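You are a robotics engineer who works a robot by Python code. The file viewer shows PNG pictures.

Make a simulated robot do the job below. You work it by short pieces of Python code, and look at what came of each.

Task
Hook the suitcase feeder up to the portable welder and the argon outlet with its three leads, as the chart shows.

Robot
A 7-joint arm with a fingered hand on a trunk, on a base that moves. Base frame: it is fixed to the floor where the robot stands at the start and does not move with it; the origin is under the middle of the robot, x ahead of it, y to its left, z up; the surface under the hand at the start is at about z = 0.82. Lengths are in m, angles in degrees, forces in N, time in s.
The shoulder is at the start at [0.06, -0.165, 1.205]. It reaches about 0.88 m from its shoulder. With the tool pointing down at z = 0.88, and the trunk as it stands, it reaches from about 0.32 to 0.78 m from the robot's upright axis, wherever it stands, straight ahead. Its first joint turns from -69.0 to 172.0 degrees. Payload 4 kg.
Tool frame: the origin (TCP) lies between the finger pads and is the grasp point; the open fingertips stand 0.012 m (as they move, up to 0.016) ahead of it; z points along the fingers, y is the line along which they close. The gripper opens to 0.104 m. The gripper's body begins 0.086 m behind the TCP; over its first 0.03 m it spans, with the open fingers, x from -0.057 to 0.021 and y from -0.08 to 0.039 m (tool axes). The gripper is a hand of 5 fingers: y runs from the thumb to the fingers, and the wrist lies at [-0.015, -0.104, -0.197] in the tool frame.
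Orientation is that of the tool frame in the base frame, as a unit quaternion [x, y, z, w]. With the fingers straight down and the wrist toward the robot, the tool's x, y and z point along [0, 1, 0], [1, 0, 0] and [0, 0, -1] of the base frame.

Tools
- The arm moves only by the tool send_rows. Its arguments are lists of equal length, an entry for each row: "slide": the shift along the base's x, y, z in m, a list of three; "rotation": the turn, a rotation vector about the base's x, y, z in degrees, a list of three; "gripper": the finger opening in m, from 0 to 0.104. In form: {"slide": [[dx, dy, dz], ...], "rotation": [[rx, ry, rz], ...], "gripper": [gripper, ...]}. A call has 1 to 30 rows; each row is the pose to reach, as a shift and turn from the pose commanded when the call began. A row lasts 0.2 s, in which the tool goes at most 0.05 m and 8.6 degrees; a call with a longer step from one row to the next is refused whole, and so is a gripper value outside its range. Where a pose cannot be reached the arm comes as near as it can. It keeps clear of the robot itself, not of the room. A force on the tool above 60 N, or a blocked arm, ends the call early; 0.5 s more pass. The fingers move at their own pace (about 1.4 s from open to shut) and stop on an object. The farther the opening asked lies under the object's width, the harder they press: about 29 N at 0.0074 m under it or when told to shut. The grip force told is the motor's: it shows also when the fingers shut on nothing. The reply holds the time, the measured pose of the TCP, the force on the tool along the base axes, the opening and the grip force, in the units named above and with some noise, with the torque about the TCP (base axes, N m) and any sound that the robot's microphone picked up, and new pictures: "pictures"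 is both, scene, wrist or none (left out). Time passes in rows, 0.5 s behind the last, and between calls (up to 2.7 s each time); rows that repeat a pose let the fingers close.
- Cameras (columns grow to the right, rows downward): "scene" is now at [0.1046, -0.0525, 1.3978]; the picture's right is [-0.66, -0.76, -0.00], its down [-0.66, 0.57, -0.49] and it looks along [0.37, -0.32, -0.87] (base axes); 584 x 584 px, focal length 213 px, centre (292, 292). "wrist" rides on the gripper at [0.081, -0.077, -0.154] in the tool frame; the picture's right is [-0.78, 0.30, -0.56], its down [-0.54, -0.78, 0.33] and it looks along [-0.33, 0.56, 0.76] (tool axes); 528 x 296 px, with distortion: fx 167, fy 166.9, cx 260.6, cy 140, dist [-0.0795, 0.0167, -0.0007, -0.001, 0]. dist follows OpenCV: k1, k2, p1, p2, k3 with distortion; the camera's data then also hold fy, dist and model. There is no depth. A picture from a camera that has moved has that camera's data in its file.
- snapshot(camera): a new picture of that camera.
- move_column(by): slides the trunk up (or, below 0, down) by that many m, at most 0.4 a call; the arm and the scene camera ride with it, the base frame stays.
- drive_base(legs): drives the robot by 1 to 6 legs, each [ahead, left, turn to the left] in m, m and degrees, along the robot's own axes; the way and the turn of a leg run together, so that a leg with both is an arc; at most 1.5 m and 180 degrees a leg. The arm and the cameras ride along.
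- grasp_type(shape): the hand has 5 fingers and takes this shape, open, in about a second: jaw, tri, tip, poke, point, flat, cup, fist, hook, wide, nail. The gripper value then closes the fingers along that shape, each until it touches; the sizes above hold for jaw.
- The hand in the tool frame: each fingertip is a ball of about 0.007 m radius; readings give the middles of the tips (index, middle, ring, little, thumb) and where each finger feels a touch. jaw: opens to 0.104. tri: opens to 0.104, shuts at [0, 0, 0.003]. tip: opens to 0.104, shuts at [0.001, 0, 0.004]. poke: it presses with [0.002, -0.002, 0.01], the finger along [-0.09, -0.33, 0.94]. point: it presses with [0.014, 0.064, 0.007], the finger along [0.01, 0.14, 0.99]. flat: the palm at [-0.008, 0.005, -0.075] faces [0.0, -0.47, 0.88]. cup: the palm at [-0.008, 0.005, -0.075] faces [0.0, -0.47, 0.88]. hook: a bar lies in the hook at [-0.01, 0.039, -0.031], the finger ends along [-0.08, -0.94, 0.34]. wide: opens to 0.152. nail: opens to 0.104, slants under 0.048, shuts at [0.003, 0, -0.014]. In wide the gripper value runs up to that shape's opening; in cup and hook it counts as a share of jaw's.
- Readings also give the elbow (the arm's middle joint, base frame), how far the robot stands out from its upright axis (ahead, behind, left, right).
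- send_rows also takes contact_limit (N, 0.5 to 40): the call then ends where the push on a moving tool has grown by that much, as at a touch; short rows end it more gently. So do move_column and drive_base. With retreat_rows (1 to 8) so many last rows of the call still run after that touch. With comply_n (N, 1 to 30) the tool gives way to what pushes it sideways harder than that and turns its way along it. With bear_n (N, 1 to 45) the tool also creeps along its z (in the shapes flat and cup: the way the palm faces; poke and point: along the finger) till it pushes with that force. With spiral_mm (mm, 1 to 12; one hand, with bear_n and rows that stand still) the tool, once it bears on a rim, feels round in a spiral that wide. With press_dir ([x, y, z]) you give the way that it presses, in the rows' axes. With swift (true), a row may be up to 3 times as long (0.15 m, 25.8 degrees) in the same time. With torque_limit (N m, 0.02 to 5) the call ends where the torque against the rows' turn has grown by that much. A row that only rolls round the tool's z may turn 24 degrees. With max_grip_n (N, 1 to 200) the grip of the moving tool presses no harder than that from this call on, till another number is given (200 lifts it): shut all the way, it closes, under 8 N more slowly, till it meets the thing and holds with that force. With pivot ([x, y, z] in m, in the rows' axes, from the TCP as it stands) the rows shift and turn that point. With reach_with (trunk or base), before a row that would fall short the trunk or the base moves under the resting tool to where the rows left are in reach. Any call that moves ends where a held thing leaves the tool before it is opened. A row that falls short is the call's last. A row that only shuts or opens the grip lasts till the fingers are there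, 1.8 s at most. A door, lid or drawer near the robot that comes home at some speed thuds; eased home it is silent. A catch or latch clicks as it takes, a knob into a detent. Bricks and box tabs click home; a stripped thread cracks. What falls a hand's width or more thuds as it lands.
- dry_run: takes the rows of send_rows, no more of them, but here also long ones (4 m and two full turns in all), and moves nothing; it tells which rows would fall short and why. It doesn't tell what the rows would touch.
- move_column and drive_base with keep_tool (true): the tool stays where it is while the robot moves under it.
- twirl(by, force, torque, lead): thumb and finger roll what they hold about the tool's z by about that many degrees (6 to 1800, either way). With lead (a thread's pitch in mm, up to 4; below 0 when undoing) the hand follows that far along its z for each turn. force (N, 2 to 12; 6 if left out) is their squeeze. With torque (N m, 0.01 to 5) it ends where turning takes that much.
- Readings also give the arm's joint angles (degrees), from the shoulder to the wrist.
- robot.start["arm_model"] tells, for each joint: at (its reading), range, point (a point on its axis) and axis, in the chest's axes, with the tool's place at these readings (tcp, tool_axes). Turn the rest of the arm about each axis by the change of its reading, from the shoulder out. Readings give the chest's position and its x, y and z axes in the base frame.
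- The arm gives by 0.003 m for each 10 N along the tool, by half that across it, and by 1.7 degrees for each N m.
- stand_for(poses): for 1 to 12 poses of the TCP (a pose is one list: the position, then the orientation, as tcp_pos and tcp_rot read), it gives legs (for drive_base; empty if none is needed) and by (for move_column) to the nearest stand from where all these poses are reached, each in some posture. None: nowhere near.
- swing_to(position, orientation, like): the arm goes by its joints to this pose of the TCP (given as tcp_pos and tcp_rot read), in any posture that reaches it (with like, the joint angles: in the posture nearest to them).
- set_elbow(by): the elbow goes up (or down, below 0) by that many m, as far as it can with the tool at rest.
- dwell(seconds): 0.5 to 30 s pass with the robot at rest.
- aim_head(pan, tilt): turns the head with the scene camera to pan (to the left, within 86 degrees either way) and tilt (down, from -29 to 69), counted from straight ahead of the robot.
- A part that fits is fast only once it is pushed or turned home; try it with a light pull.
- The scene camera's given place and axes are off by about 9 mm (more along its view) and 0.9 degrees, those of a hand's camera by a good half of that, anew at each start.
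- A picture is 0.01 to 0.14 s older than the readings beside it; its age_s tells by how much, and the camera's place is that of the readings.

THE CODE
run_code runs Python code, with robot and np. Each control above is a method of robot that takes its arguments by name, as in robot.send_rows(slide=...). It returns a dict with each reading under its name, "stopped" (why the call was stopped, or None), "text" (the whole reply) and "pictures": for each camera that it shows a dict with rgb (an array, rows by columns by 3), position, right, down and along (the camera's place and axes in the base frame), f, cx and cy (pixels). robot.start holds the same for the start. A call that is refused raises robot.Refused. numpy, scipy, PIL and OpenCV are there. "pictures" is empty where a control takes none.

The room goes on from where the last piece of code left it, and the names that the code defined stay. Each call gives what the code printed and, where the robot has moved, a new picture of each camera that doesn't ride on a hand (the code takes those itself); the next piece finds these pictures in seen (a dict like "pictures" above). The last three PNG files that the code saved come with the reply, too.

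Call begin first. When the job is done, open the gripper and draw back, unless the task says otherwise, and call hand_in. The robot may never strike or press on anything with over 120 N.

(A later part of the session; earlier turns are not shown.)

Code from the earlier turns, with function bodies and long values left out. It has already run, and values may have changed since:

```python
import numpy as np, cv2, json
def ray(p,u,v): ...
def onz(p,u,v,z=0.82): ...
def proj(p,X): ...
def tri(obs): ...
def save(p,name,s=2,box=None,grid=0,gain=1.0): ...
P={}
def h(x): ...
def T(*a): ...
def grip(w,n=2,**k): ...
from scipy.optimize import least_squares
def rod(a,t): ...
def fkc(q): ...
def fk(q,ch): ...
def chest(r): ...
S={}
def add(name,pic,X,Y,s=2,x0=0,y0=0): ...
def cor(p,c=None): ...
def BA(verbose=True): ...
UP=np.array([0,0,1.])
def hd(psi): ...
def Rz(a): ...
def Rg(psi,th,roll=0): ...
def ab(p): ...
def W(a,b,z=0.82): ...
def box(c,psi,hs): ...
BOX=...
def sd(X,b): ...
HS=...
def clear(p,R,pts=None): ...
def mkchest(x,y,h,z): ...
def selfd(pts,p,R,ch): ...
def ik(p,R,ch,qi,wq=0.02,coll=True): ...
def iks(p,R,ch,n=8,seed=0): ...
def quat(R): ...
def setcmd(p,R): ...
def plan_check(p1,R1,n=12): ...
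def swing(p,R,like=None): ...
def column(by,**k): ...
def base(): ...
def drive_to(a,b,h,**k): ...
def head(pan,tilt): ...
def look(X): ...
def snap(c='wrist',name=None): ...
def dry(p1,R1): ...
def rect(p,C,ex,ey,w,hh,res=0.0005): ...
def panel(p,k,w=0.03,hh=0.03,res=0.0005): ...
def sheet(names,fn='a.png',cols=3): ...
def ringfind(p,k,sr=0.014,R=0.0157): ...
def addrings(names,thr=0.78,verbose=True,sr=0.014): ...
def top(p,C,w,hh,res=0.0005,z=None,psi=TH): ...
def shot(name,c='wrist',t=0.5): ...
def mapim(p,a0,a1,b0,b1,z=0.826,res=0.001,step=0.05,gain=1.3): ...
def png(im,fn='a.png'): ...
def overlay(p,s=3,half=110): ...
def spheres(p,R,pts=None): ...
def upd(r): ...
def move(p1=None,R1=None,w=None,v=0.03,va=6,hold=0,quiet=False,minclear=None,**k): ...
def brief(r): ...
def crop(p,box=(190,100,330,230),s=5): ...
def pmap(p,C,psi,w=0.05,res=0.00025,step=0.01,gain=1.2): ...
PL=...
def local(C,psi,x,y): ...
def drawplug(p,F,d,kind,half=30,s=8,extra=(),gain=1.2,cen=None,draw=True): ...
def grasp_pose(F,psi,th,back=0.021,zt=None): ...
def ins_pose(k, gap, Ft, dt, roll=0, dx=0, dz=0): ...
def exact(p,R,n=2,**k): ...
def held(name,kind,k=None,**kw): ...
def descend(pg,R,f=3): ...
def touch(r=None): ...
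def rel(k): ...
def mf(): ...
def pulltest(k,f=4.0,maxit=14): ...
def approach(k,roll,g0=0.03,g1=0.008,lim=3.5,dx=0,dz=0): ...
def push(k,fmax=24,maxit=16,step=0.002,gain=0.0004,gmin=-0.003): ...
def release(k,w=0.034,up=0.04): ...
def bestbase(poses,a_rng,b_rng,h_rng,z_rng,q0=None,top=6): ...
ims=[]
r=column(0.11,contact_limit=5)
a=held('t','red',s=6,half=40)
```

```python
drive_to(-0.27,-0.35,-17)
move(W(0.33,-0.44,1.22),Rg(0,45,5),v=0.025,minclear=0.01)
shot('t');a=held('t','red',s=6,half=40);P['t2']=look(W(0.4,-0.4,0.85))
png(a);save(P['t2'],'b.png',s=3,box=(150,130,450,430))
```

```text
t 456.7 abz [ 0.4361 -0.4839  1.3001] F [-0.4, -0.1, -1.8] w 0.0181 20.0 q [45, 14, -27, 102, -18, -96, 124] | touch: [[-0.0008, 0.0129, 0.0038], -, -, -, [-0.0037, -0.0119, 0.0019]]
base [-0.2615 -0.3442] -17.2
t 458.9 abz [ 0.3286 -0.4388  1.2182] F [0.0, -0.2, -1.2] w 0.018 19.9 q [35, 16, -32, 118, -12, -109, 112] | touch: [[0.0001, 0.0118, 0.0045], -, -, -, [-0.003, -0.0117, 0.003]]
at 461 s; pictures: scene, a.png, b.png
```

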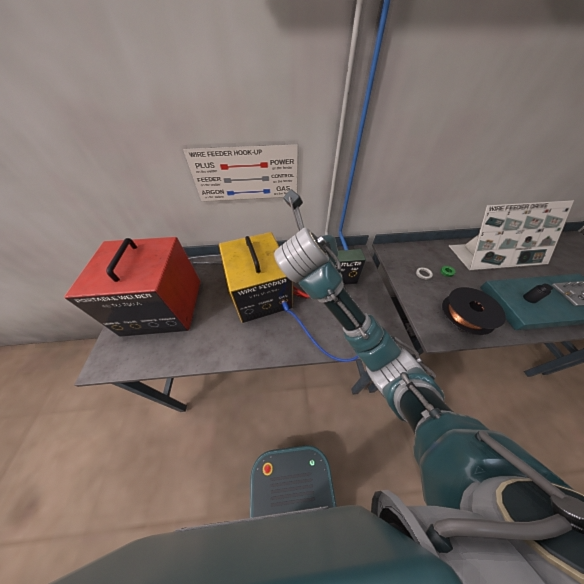

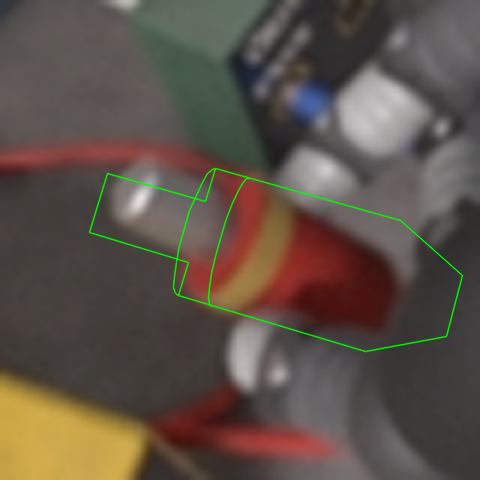

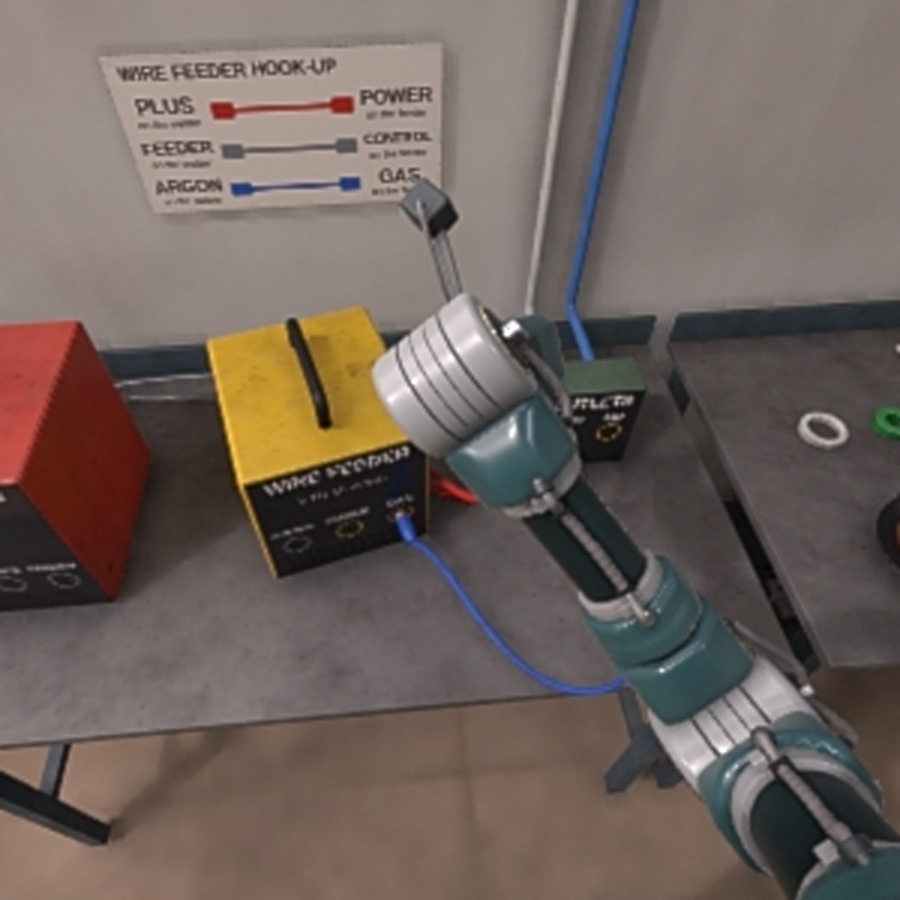

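```python
move(W(0.27,-0.40,1.17),Rg(20,35,0),v=0.025,minclear=0.01)
drive_to(-0.27,-0.1,-17)
r=column(-0.14);brief(r)
shot('t');a=held('t','red',s=6,half=40);P['t2']=look(W(0.3,-0.3,0.85))
png(a);save(P['t2'],'b.png',s=3,box=(150,130,450,430));sheet(['t'],'c.png',1)
```

```text
t 462.0 abz [ 0.2702 -0.4009  1.1703] F [0.5, -0.9, -1.4] w 0.0179 19.7 q [29, 22, -38, 126, -4, -105, 102] | touch: [[-0.0002, 0.0124, 0.0037], -, -, -, [-0.0034, -0.0114, 0.0026]]
t 464.6 abz [ 0.2611 -0.1537  1.1715] F [0.1, -0.6, -1.6] w 0.0176 19.6 q [29, 22, -38, 126, -4, -105, 102] | touch: [[0.0009, 0.0122, 0.0045], -, -, -, [0.0002, -0.0137, 0.003]]
base [-0.277  -0.1055] -16.8
t 467.1 abz [ 0.2621 -0.153   1.0332] F [0.6, 0.0, -2.3] w 0.018 20.6 q [29, 22, -38, 126, -4, -105, 102] | touch: [[0.0033, 0.0122, 0.0036], -, -, -, [0.0, -0.0115, 0.002]]
at 469 s; pictures: scene, a.png, b.png, c.png
```

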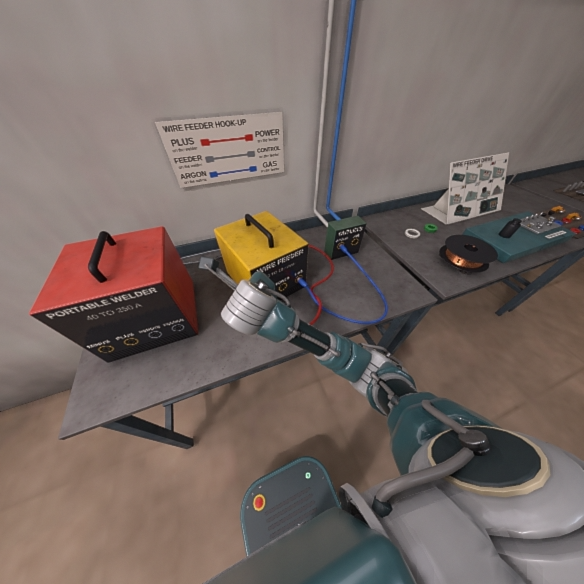

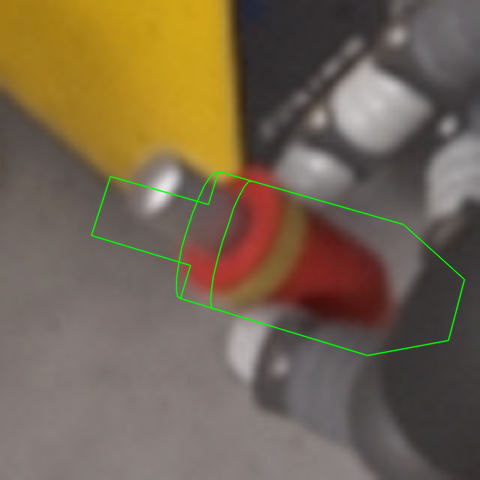

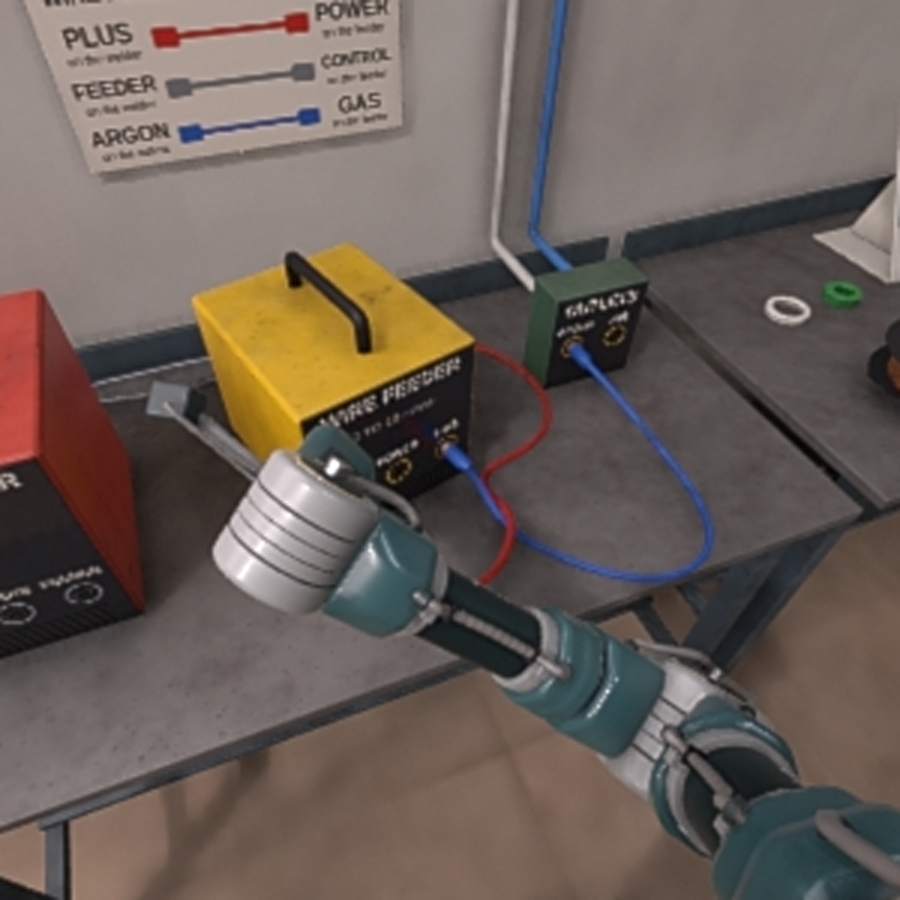

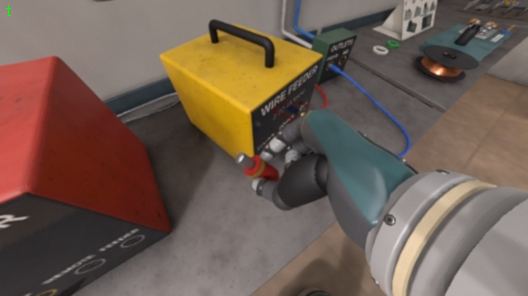

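```python
move(W(0.26,-0.09,0.92),Rg(20,15),v=0.02,minclear=0.01)
move(W(0.26,-0.07,0.865),Rg(20,5),v=0.01,minclear=0.01,contact_limit=5)
r=move(W(0.26,-0.07,0.836),Rg(20,5),v=0.003,contact_limit=6)
shot('t');a=held('t','red',s=6,half=40);P['t2']=look(W(0.3,-0.3,0.85))
png(a);save(P['t2'],'b.png',s=3,box=(150,130,450,430));sheet(['t'],'c.png',1)
```

```text
t 471.2 abz [ 0.2598 -0.0909  0.9189] F [-0.3, 0.2, 0.3] w 0.018 20.2 q [32, 10, -50, 103, -9, -110, 99] | touch: [[0.0029, 0.0119, 0.0034], -, -, -, [0.0, -0.0118, 0.003]]
t 474.0 abz [ 0.2592 -0.0703  0.8649] F [-0.5, 0.4, -1.6] w 0.018 20.0 q [34, 4, -53, 88, -9, -109, 98] | touch: [[0.0025, 0.0119, 0.0037], -, -, -, [-0.0007, -0.012, 0.002]]
OFF by [0.0023 0.002  0.0033]
t 476.4 abz [ 0.2615 -0.0673  0.8393] F [-0.1, 0.8, 4.0] w 0.0189 19.9 q [32, 4, -54, 85, -10, -105, 100] | touch: [[0.003, 0.0114, 0.0034], -, -, -, [-0.0001, -0.0119, 0.0018]]
at 478 s; pictures: scene, a.png, b.png, c.png
```

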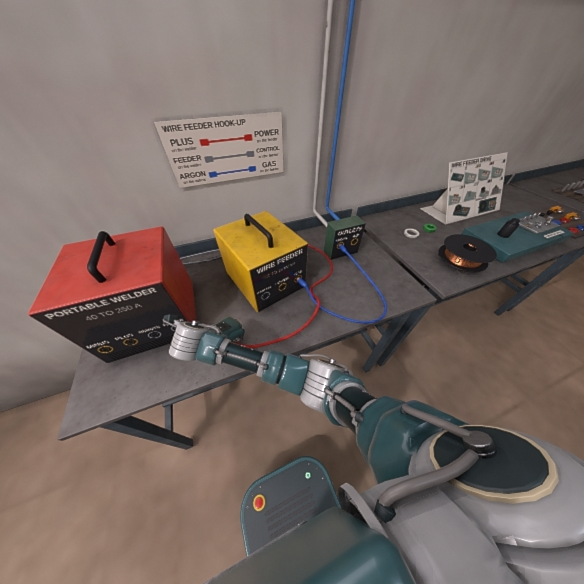

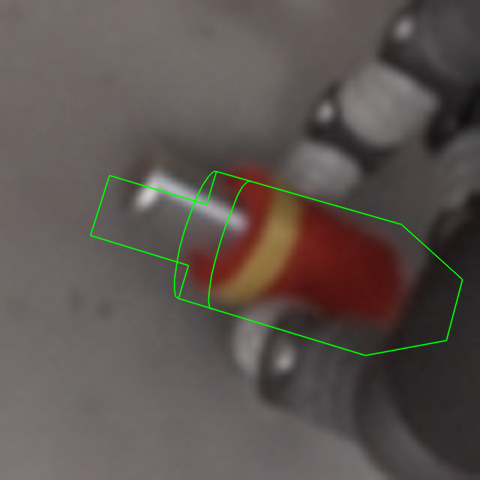

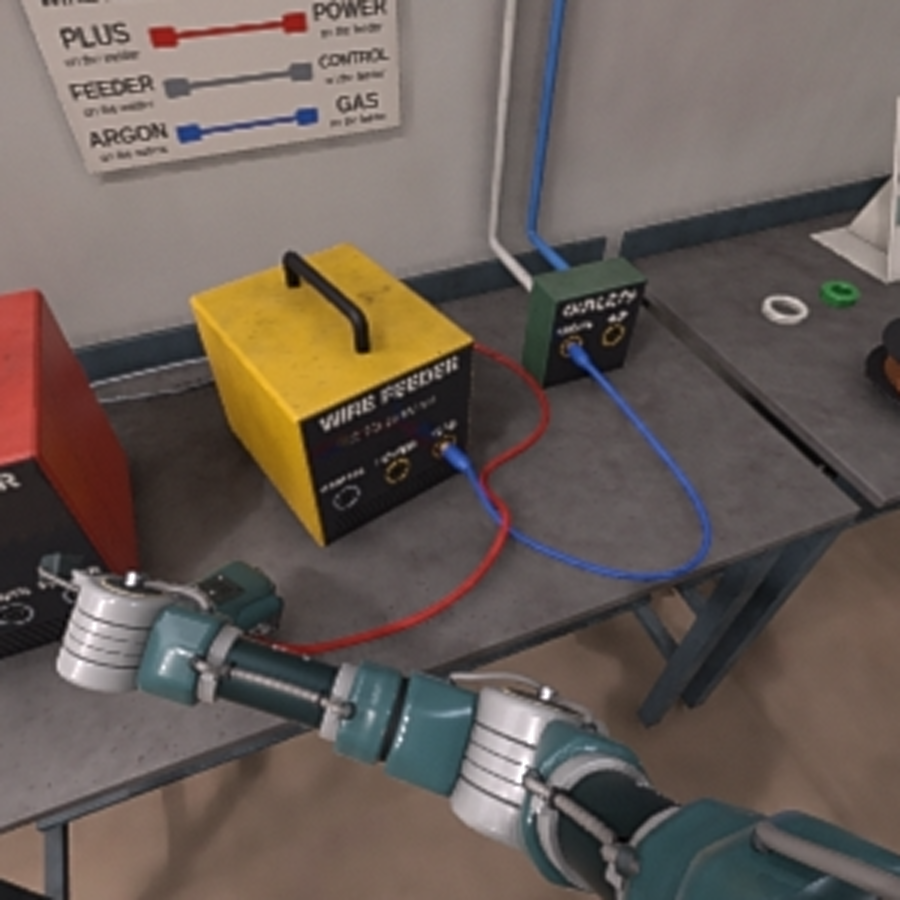

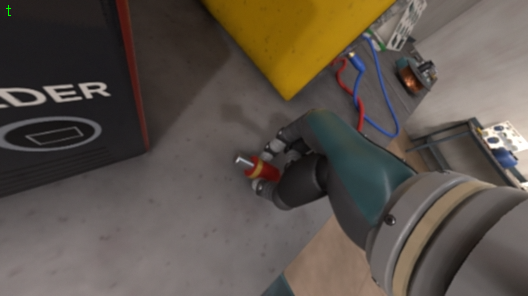

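```python
P['k0']=P['t']
move(w=0.04,hold=3)
move(S['p']+0.06*UP,v=0.015,quiet=True)
r=upd(robot.grasp_type(shape='tri'));move(w=0.04,hold=1,quiet=True)
move(S['p']-0.03*UP-0.01*hd(20-90)*-1,Rg(20,10),quiet=True)
shot('r1');C=W(0.26,-0.07,0.833)
png(np.hstack([pmap(P['r1'],C,20),panel(P['k0'],'FEEDER',0.02,0.02,0.0001)]));sheet(['r1'],'b.png',1)
```

```text
t 480.5 abz [ 0.2619 -0.0673  0.8391] F [-0.7, -0.9, -0.2] w 0.0393 0.1 q [32, 4, -53, 85, -10, -105, 100] | mean force: [-0.05, 0.05, 0.11]
OFF by [-0.0009 -0.0037 -0.0016]
at 486 s; pictures: scene, a.png, b.png
```

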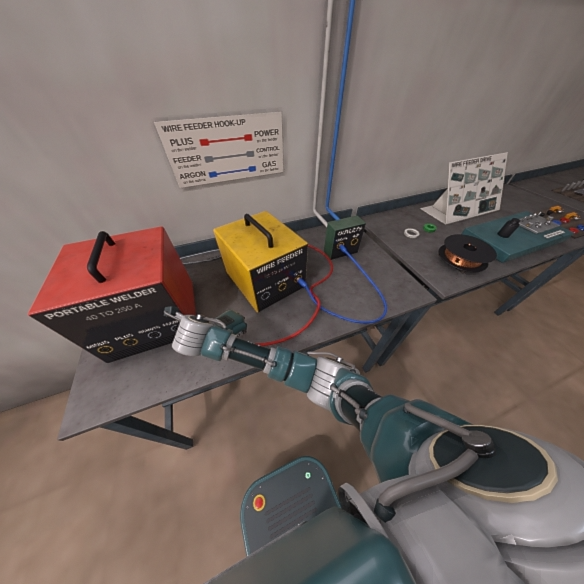

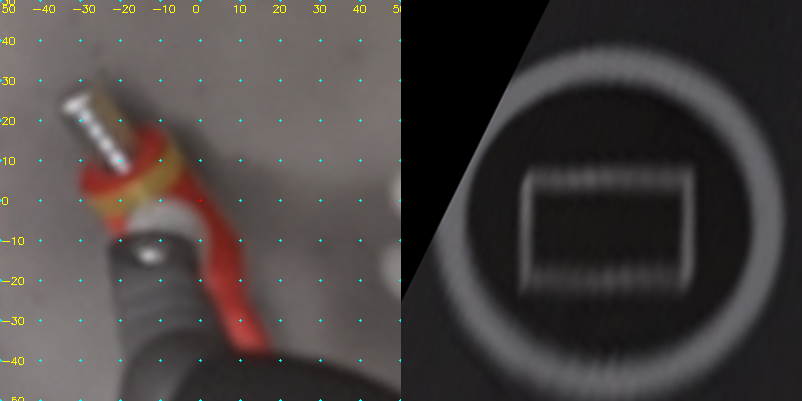

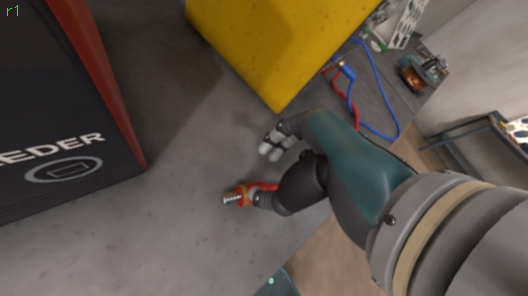

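```python
HS=np.vstack([HS,[[0.03,-0.078,-0.163,0.012],[0.05,-0.082,-0.168,0.012],[0.07,-0.086,-0.173,0.012]]])
F=local(C,20,-17,7);F[2]=0.833;psi=51
pg,R=grasp_pose(F,psi,8,back=0.023);print(clear(pg,R),plan_check(pg,R))
Ft0=R.T@(F-pg+0.001*UP);dt0=R.T@hd(psi)
for roll in [-20,-28]:
    p,Rr=ins_pose('PLUS',0.001,Ft0,dt0,roll=roll);X,rr=spheres(p,Rr);print(roll,np.round(sd(X,BOX['welder'])-rr,3))
o=bestbase([ins_pose('PLUS',0.001,Ft0,dt0,roll=-24),ins_pose('PLUS',0.11,Ft0,dt0,roll=-24)],[-0.22,-0.12],[0.55,0.7,0.85],[-40,-60],[1.15,1.28])
```

```text
(0.031, 'table', 11) ((0.031, 'table', 11, np.float64(1.0)), np.float64(0.0), array([ 16.,   6., -37., 100., -14., -83.,  62.]))
-20 [0.016 0.038 0.022 0.02  0.014 0.045 0.013 0.062 0.036 0.015 0.013 0.02  0.02  0.02  0.026]
-28 [0.034 0.051 0.025 0.02  0.014 0.045 0.013 0.062 0.036 0.015 0.013 0.02  0.035 0.037 0.044]
(-0.22, 0.85, -40, 1.28, 38, np.float64(0.124), [[50, 29, -49, 49, -11, -69, 98], [35, 47, -46, 78, -6, -77, 101]])
(-0.12, 0.85, -40, 1.28, 37, np.float64(0.121), [[34, 44, -42, 76, -8, -77, 99], [18, 61, -39, 95, -3, -78, 108]])
(-0.12, 0.85, -60, 1.28, 39, np.float64(0.123), [[52, 21, -62, 60, -9, -71, 98], [42, 39, -60, 84, -7, -76, 99]])
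(-0.22, 0.85, -60, 1.15, 30, np.float64(0.126), [[69, 7, -60, 41, -3, -72, 88], [58, 27, -57, 76, -1, -84, 86]])
(-0.12, 0.85, -60, 1.15, 27, np.float64(0.121), [[58, 26, -57, 74, -2, -84, 86], [47, 42, -49, 97, 0, -88, 85]])
(-0.22, 0.85, -40, 1.15, 26, np.float64(0.122), [[57, 37, -49, 65, -2, -83, 88], [43, 54, -43, 91, 4, -89, 91]])
at 486 s; pictures: none, as the robot has not moved
```

```python
move(pg+0.05*UP,R,w=0.042,minclear=0.02,quiet=True)
drive_to(-0.24,0.38,-40,keep_tool=True)
move(pg+0.03*UP,R,minclear=0.02)
shot('r2');png(np.hstack([drawplug(P[n],F,hd(psi),'red',s=7,half=40) for n in ['r1','r2']]));png(pmap(P['r2'],F,psi),'b.png')
```

```text
t 501.0 abz [ 0.2494 -0.0713  0.8849] F [0.1, 0.6, -1.3] w 0.0419 0.2 q [36, 48, -42, 88, 47, -54, 30] | 
base [-0.2357  0.3783] -40.3
t 501.7 abz [ 0.2479 -0.0747  0.8634] F [-0.4, 0.6, 0.5] w 0.0419 0.1 q [35, 47, -43, 86, 46, -52, 29] |
at 502 s; pictures: scene, a.png, b.png
```

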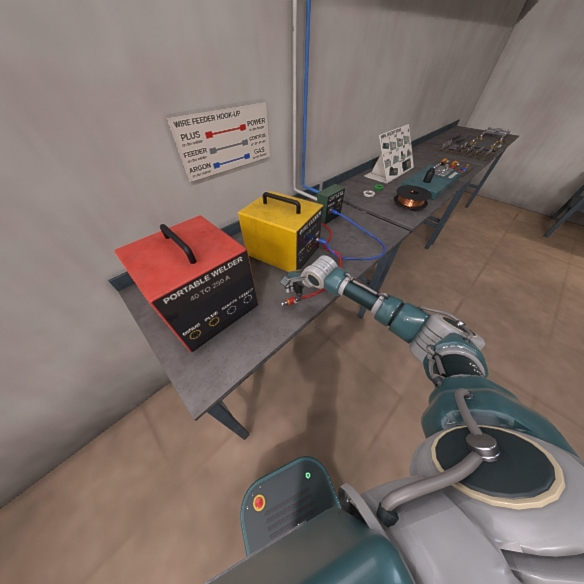

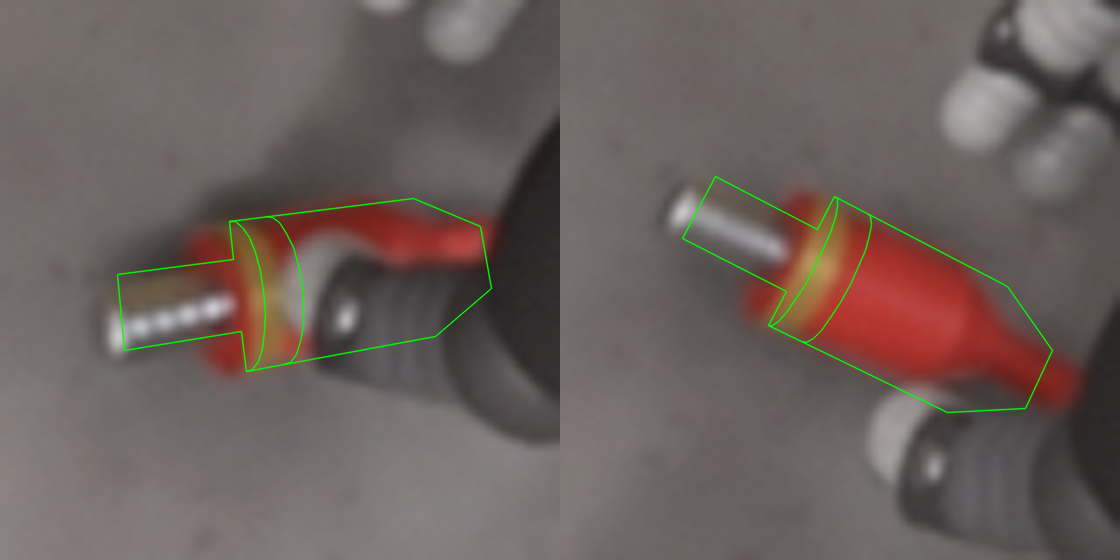

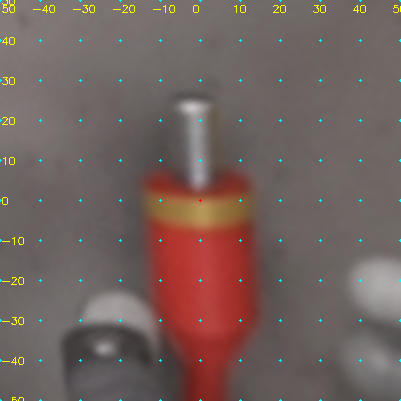

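```python
PL['red'].update(L=0.033,Lc=0.045,pin=0.0235);PL['blue'].update(pin=0.021)
F=local(F,psi,-0.3,2.5);psi=52.5
pg,R=grasp_pose(F,psi,7,back=0.02)
move(pg+0.02*UP,R,quiet=True)
move(pg+0.005*UP,R,v=0.008,contact_limit=4,quiet=True)
move(pg+0.004*UP,R,quiet=True)
move(pg+0.0005*UP,R,v=0.002,contact_limit=3)
move(w=0.012,hold=3,max_grip_n=22)
Ft=S['R'].T@(F-S['p']);dt=S['R'].T@hd(psi);print(Ft,dt)
Ft[1]=-0.001;dt[1]=0
shot('t');ims=[held('t','red',s=7,half=35)]
move(S['p']+0.05*UP,v=0.01)
shot('t',t=2);ims.append(held('t','red',s=7,half=35));png(np.hstack(ims));print(touch())
```

```text
t 505.3 abz [ 0.2473 -0.0699  0.8352] F [-1.0, 0.0, 0.1] w 0.0419 0.1 q [33, 45, -44, 83, 44, -49, 28] | 
t 506.9 abz [ 0.2476 -0.0699  0.8353] F [0.8, -0.6, 0.1] w 0.0215 22.1 q [33, 45, -44, 83, 44, -49, 28] | mean force: [0.0, -0.05, -0.1] ; touch: [[0.008, 0.0134, 0.0038], [-0.0102, 0.013, 0.0044], -, -, [-0.0001, -0.0118, 0.0014]]
[0.0209 0.001  0.0048] [0.993  0.0009 0.1179]
t 508.9 abz [ 0.2484 -0.0693  0.8853] F [0.1, -0.7, -1.3] w 0.0215 22.1 q [36, 48, -42, 89, 46, -55, 29] | touch: [[0.0075, 0.0127, 0.0034], [-0.0102, 0.0135, 0.0034], -, -, [0.0004, -0.0124, 0.0021]]
['touch: [[0.0084, 0.012, 0.0027], [-0.0092, 0.0134, 0.0047], -, -, [-0.0012, -0.012, 0.001]]']
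at 511 s; pictures: scene, a.png
```

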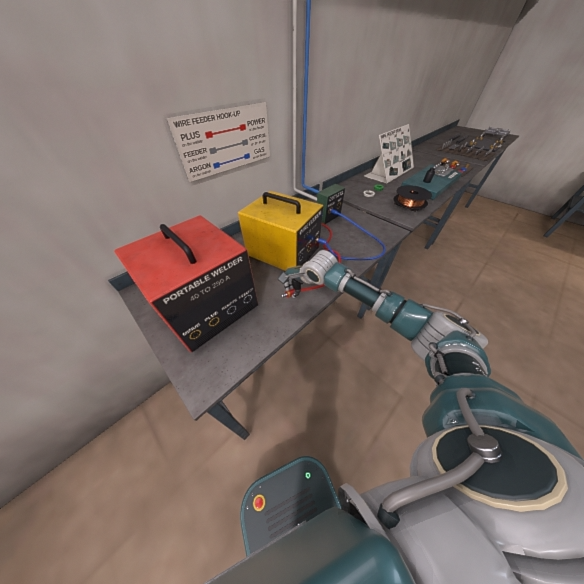

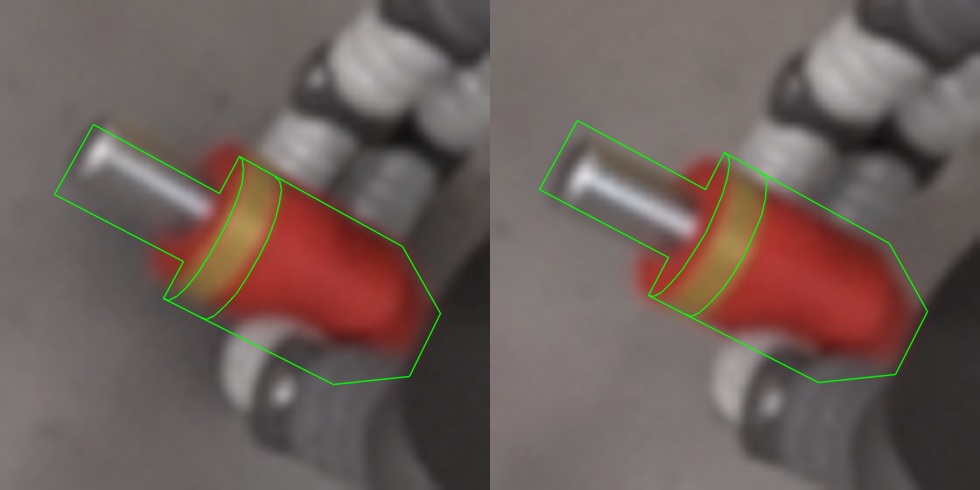

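```python
move(W(0.22,0.05,0.90),Rg(45,7),v=0.012,minclear=0.01,contact_limit=6)
move(W(0.2,0.19,0.90),Rg(25,7),v=0.012,minclear=0.01,contact_limit=6)
shot('t');P['t2']=look(S['p'])
png(np.hstack([held('t','red',s=8,half=35),held('t2','red',s=14,half=20),held('t2','red',s=14,half=20,draw=False)]));save(P['t2'],'b.png',s=2)
```

```text
t 516.3 abz [0.2201 0.0507 0.9002] F [0.9, -0.1, -1.8] w 0.0204 22.2 q [30, 43, -44, 110, 26, -72, 56] | touch: [[0.0074, 0.0122, 0.0035], [-0.0085, 0.0125, 0.004], -, -, [-0.0003, -0.0116, 0.0024]]
t 523.2 abz [0.2018 0.1896 0.8998] F [0.8, -1.1, -1.5] w 0.021 21.8 q [28, 22, -54, 116, 0, -102, 80] | touch: [[0.0077, 0.0113, 0.0031], [-0.0103, 0.0131, 0.0026], -, -, [-0.0007, -0.0133, 0.0021]]
at 525 s; pictures: scene, a.png, b.png
```

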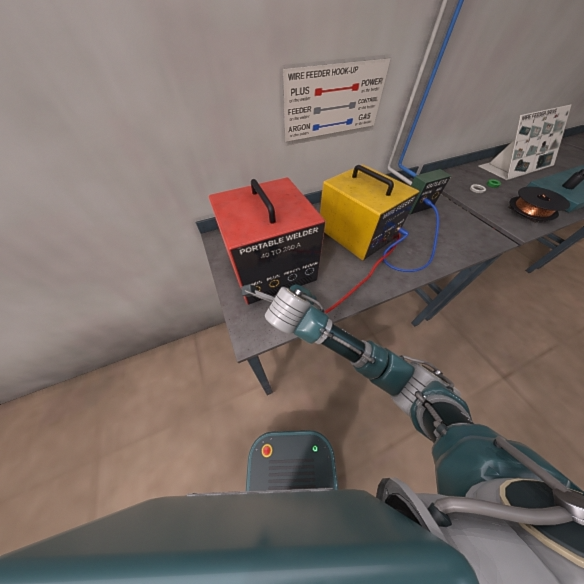

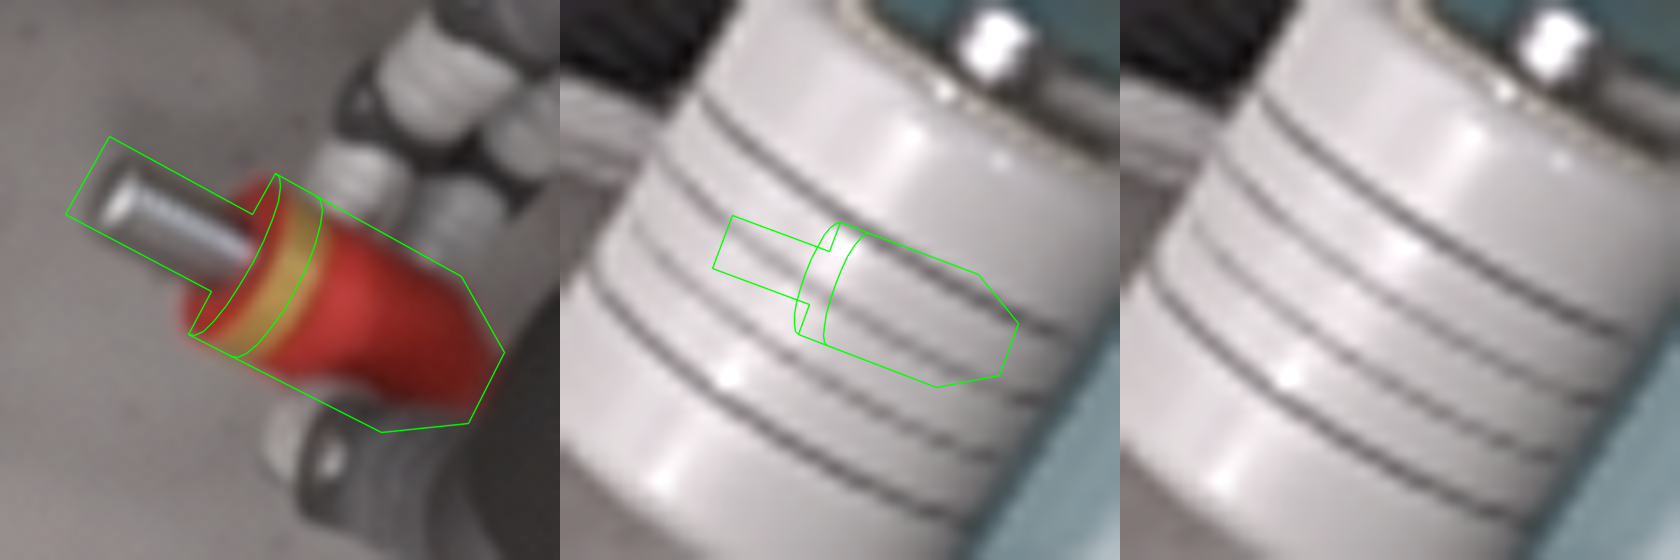

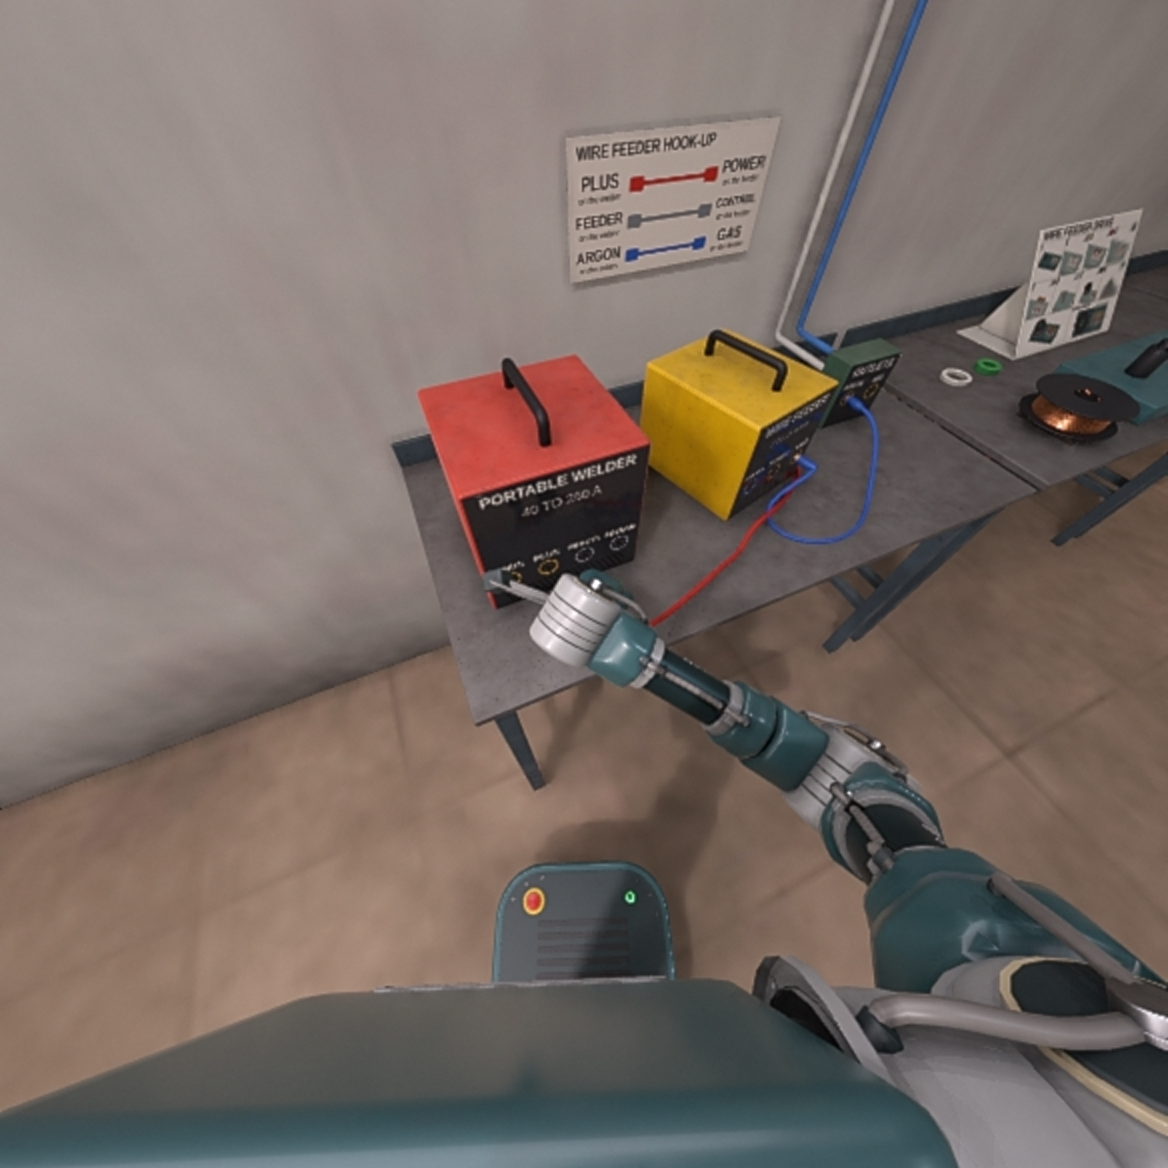

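```python
drive_to(-0.22,0.78,-45,keep_tool=True)
p,R=ins_pose('PLUS',0.085,Ft,dt,roll=-24)
move(p,R,v=0.012,va=4,minclear=0.008)
shot('t');P['t2']=look(S['p'])
png(np.hstack([held('t','red',s=8,half=35),held('t2','red',s=14,half=20),held('t2','red',s=14,half=20,draw=False)]));sheet(['t'],'b.png',1)
print(S['r']['chest position'])
```

```text
t 535.0 abz [0.2022 0.1911 0.9001] F [0.5, -1.4, -1.5] w 0.021 21.8 q [36, 48, -34, 81, 38, -60, 42] | touch: [[0.0081, 0.0101, 0.0028], [-0.0102, 0.0133, 0.0033], -, -, [0.0003, -0.0125, 0.0023]]
base [-0.2212  0.7808] -45.3
t 538.2 abz [0.2176 0.199  0.8976] F [-0.4, -1.2, -0.4] w 0.0215 21.9 q [34, 30, -38, 81, -19, -86, 91] | touch: [[0.0062, 0.0114, 0.0023], [-0.009, 0.0131, 0.0032], -, -, [0.0005, -0.0132, 0.0025]]
[0.0459, 0.806, 1.2692]
at 540 s; pictures: scene, a.png, b.png
```

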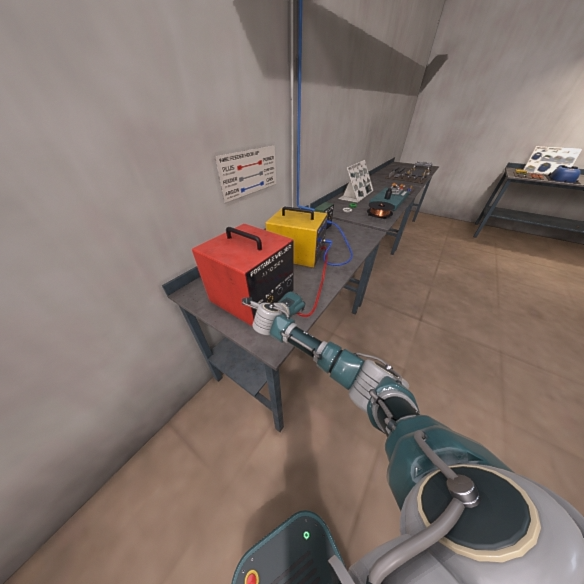

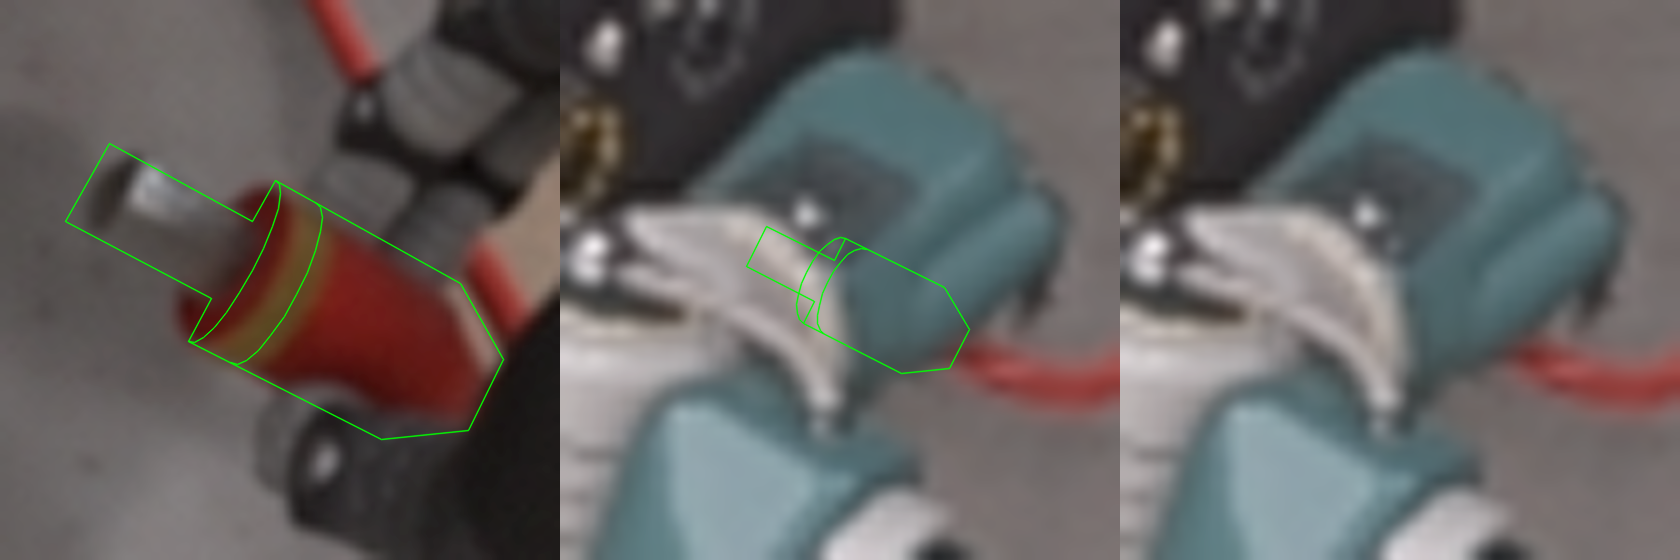

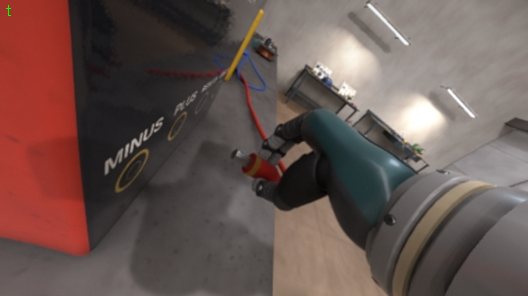

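```python
def toolcam(p,pose):
    c=cor(p);tp,R=pose;q=dict(c);q['position']=R.T@(c['position']-tp)
    for k in('right','down','along'): q[k]=R.T@c[k]
    return q
def rays(c,x0,y0,n,ss=3):
    u=(np.arange(n*ss)+.5)/ss-.5;U,V=np.meshgrid(x0+u,y0+u)
    K=np.array([[c['f'],0,c['cx']],[0,c.get('fy',c['f']),c['cy']],[0,0,1.]])
    xy=cv2.undistortPoints(np.stack([U,V],-1).reshape(-1,1,2),K,np.array(c.get('dist',np.zeros(5)),float))[:,0]
    D=xy[:,:1]*c['right']+xy[:,1:]*c['down']+c['along'];return D/np.linalg.norm(D,axis=1)[:,None]
def cyl(o,D,F,d,r,s0,s1):
    w=o-F;wd=w@d;Dd=D@d;Dp=D-Dd[:,None]*d;wp=w-wd*d
    A=(Dp**2).sum(1);B=Dp@wp;Cc=wp@wp-r*r;disc=B*B-A*Cc;ok=disc>0;sq=np.sqrt(np.maximum(disc,0))
    t0=(-B-sq)/A;t1=(-B+sq)/A
    ta=(s0-wd)/Dd;tb=(s1-wd)/Dd;tin=np.maximum(t0,np.minimum(ta,tb));tout=np.minimum(t1,np.maximum(ta,tb))
    ok&=tin<tout
    return np.where(ok,tin,np.inf),wd+Dd*tin
def render(c,D,F,d,m,n,ss=3,blur=0.8):
    o=c['position'];t,s=cyl(o,D,F,d,m['r'],-m['L'],m.get('face',0.0035));tp,_=cyl(o,D,F,d,m['rp'],0,m['pin'])
    body=np.isfinite(t)&(t<tp);br=body&(s<0)&(s>-m.get('bw',0.0065));pin=np.isfinite(tp)&(tp<=t)
    out=np.stack([body&~br,br,pin],-1).reshape(n*ss,n*ss,3).astype(np.float32)
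    return cv2.resize(cv2.GaussianBlur(out,(0,0),blur*ss),(n,n),interpolation=cv2.INTER_AREA)
def feats(rgb,kind):
    f=rgb.astype(np.float32);s=f.sum(-1)+20
    if kind=='red': return np.stack([(f[...,0]-f[...,1])/s,(f[...,1]-f[...,2])/s],-1)
def dirpy(pitch,yaw):
    a,b=np.radians([pitch,yaw]);return np.array([np.cos(a)*np.cos(b),np.sin(b),np.sin(a)*np.cos(b)])
def fitplug(p,pose,kind,F0,d0,free_dims=False,n=60,wz=1.0,show=True):
    c=toolcam(p,pose);m=dict(PL[kind]);cen=proj(c,F0-0.002*d0)[0];x0,y0=int(cen[0]-n/2),int(cen[1]-n/2)
    D=rays(c,x0,y0,n);Y=feats(p['rgb'][y0:y0+n,x0:x0+n],kind)
    yy,xx=np.mgrid[:n,:n];e=proj(c,F0+0.01*d0)[0]-proj(c,F0)[0];e/=np.linalg.norm(e);cb=proj(c,F0)[0]-[x0,y0]
    al=(xx-cb[0])*e[0]+(yy-cb[1])*e[1];pe=(xx-cb[0])*e[1]-(yy-cb[1])*e[0];mask=(al>-13)&(al<12)&(np.abs(pe)<18)
    piv0=F0-d0*(F0[0]/d0[0]);L0=F0[0]/d0[0];p0=np.degrees(np.arctan2(d0[2],d0[0]))
    def un(x):
        d=dirpy(p0+x[3],x[4]);F=piv0+np.array([0,x[1],x[2]])*1e-3+(L0+x[0]*1e-3)*d;mm=dict(m)
        if free_dims: mm.update(r=m['r']+x[5]*1e-3,face=m.get('face',.0035)+x[6]*1e-3,bw=m.get('bw',.0065)+x[7]*1e-3,rp=m['rp']+x[8]*1e-3)
        return F,d,mm
    def f(x):
        F,d,mm=un(x);M=render(c,D,F,d,mm,n);A=np.c_[M[mask][:,:2],np.ones(mask.sum())]
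        res=Y[mask]-A@np.linalg.lstsq(A,Y[mask],rcond=None)[0]
        return np.r_[(res*[1,2]).ravel()/0.15,x[2]/0.7*wz,x[1]/1.5,x[0]/3,x[3]/(0.3 if free_dims else 20),x[4]/6]
    def jac(x):
        hs=[.4,.4,.4,1.5,1.5,.3,.3,.3,.3];return np.stack([(f(x+np.eye(len(x))[i]*hs[i])-f(x-np.eye(len(x))[i]*hs[i]))/(2*hs[i]) for i in range(len(x))],1)
    s=least_squares(f,np.zeros(9 if free_dims else 5),jac=jac,max_nfev=25)
    F,d,mm=un(s.x);print('x',np.round(s.x,1),'cost',round(s.cost,1),'F',F,'d',d,'tip',F+m['pin']*d)
    M=render(c,D,F,d,mm,n);im=cv2.resize(p['rgb'][y0:y0+n,x0:x0+n],None,fx=9,fy=9,interpolation=cv2.INTER_CUBIC);im=(255*(im/255.)**(1/1.3)).astype(np.uint8)
    M=cv2.resize(M,None,fx=9,fy=9,interpolation=cv2.INTER_CUBIC)
    for i,col in enumerate([(0,255,0),(0,255,255),(255,0,255)]):
        cv2.drawContours(im,cv2.findContours((M[...,i]>0.5).astype(np.uint8),cv2.RETR_LIST,cv2.CHAIN_APPROX_NONE)[0],-1,col,1)
    return F,d,mm,im
def campose(p):
    # tool pose from the wrist camera's given pose
    Rc=np.stack([p['right'],p['down'],p['along']],1);R=Rc@RCT.T;return p['position']-R@PCT,R
p=P['t'];RCT=S['R'].T@np.stack([p['right'],p['down'],p['along']],1);PCT=S['R'].T@(p['position']-S['p'])
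pose=campose(P['r2'])
Fa,da,mm,im1=fitplug(P['r2'],pose,'red',pose[1].T@(F-pose[0]),pose[1].T@hd(psi),free_dims=True,wz=5);print(mm)
PL['red'].update(mm)
Fb,db,_,im2=fitplug(P['t'],campose(P['t']),'red',np.array([0.0209,-0.001,0.0048]),np.array([0.993,0,0.118]))
png(np.hstack([im1,im2]))
```

```text
x [ 1.2  0.3  0.  -0.1 -3.6 -0.7 -2.7  1.  -0.7] cost 17.6 F [ 0.0231 -0.0033  0.0334] d [ 0.989  -0.0632  0.1335] tip [ 0.0463 -0.0048  0.0366]
{'r': np.float64(0.012336330840654988), 'L': 0.033, 'Lc': 0.045, 'rc': 0.006, 'pin': 0.0235, 'rp': np.float64(0.005455942820409605), 'face': np.float64(0.0008494949602248837), 'bw': np.float64(0.007496861455418865)}
x [-0.6 -0.8  0.6 -7.2 -1.5] cost 28.5 F [ 0.0205 -0.0024  0.0027] d [ 0.9996 -0.0265 -0.0071] tip [ 0.0439 -0.003   0.0026]
at 540 s; pictures: a.png
```

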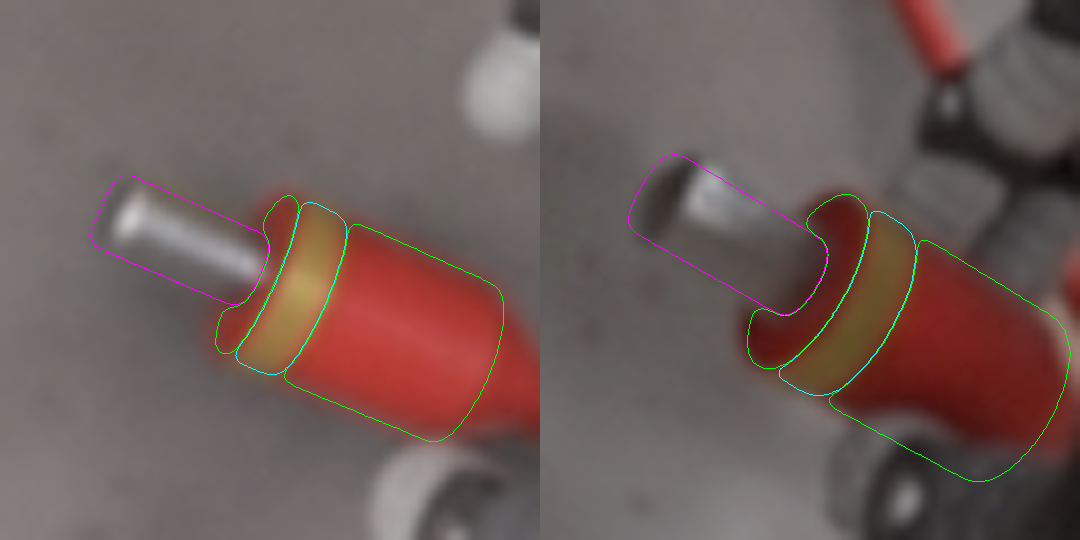

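```python
tip=Fb+0.0235*db;dt=dirpy(4,-1.5);Ft=tip-0.0235*dt
print(plan_check(*ins_pose('PLUS',0.001,Ft,dt,-24)))
p,R=ins_pose('PLUS',0.05,Ft,dt,roll=-24);move(p,R,v=0.01,va=3,contact_limit=6)
shot('t');Fb,db,_,im2=fitplug(P['t'],campose(P['t']),'red',np.array([0.0209,-0.001,0.0048]),np.array([0.993,0,0.118]))
tip=Fb+0.0235*db;Ft=tip-0.0235*dt
approach('PLUS',-24,g0=0.034,g1=0.01,lim=3.5)
shot('t3');png(im2);sheet(['t','t3'],'b.png',2);print(rel('PLUS'))
```

```text
((0.005, 'welder', 4, np.float64(1.0)), np.float64(0.0), array([ 48.,  16., -41.,  54., -22., -81.,  92.]))
t 542.0 abz [0.2518 0.202  0.8954] F [0.9, -0.7, -0.8] w 0.0212 22.5 q [41, 23, -40, 69, -21, -87, 90] | touch: [[0.0075, 0.0115, 0.003], [-0.0084, 0.0128, 0.0029], -, -, [-0.0013, -0.0135, 0.0014]]
x [-1.1 -0.7  0.6 -6.2 -2.7] cost 29.3 F [ 0.0199 -0.0027  0.0031] d [ 0.9989 -0.0464  0.0099] tip [ 0.0434 -0.0038  0.0034]
gap 31.9 right 0.3 up 0.7 yaw -0.3 pitch 0.2 | Fn 0.1 Fr 0.8 Fu -1.8
t 549.8 abz [0.2812 0.1996 0.8957] F [-3.0, -0.3, -2.2] w 0.0204 21.8 q [45, 19, -40, 60, -22, -84, 92] | touch: [[0.0066, 0.012, 0.0031], [-0.0095, 0.013, 0.0031], -, -, [-0.0002, -0.0114, 0.0024]] ; stopped in row 9: the force on the tool changed by as much as was asked; the commanded pose now lies on the row's line, as far along as the tool got
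gap 22.8 right 0.4 up -0.5 yaw -0.2 pitch 0.1 | Fn -2.8 Fr 1.2 Fu -2.2
gap 22.9 right -0.1 up -0.2 yaw 0.3 pitch 0.2 | Fn -1.8 Fr 1.6 Fu -1.6
at 550 s; pictures: scene, a.png, b.png
```

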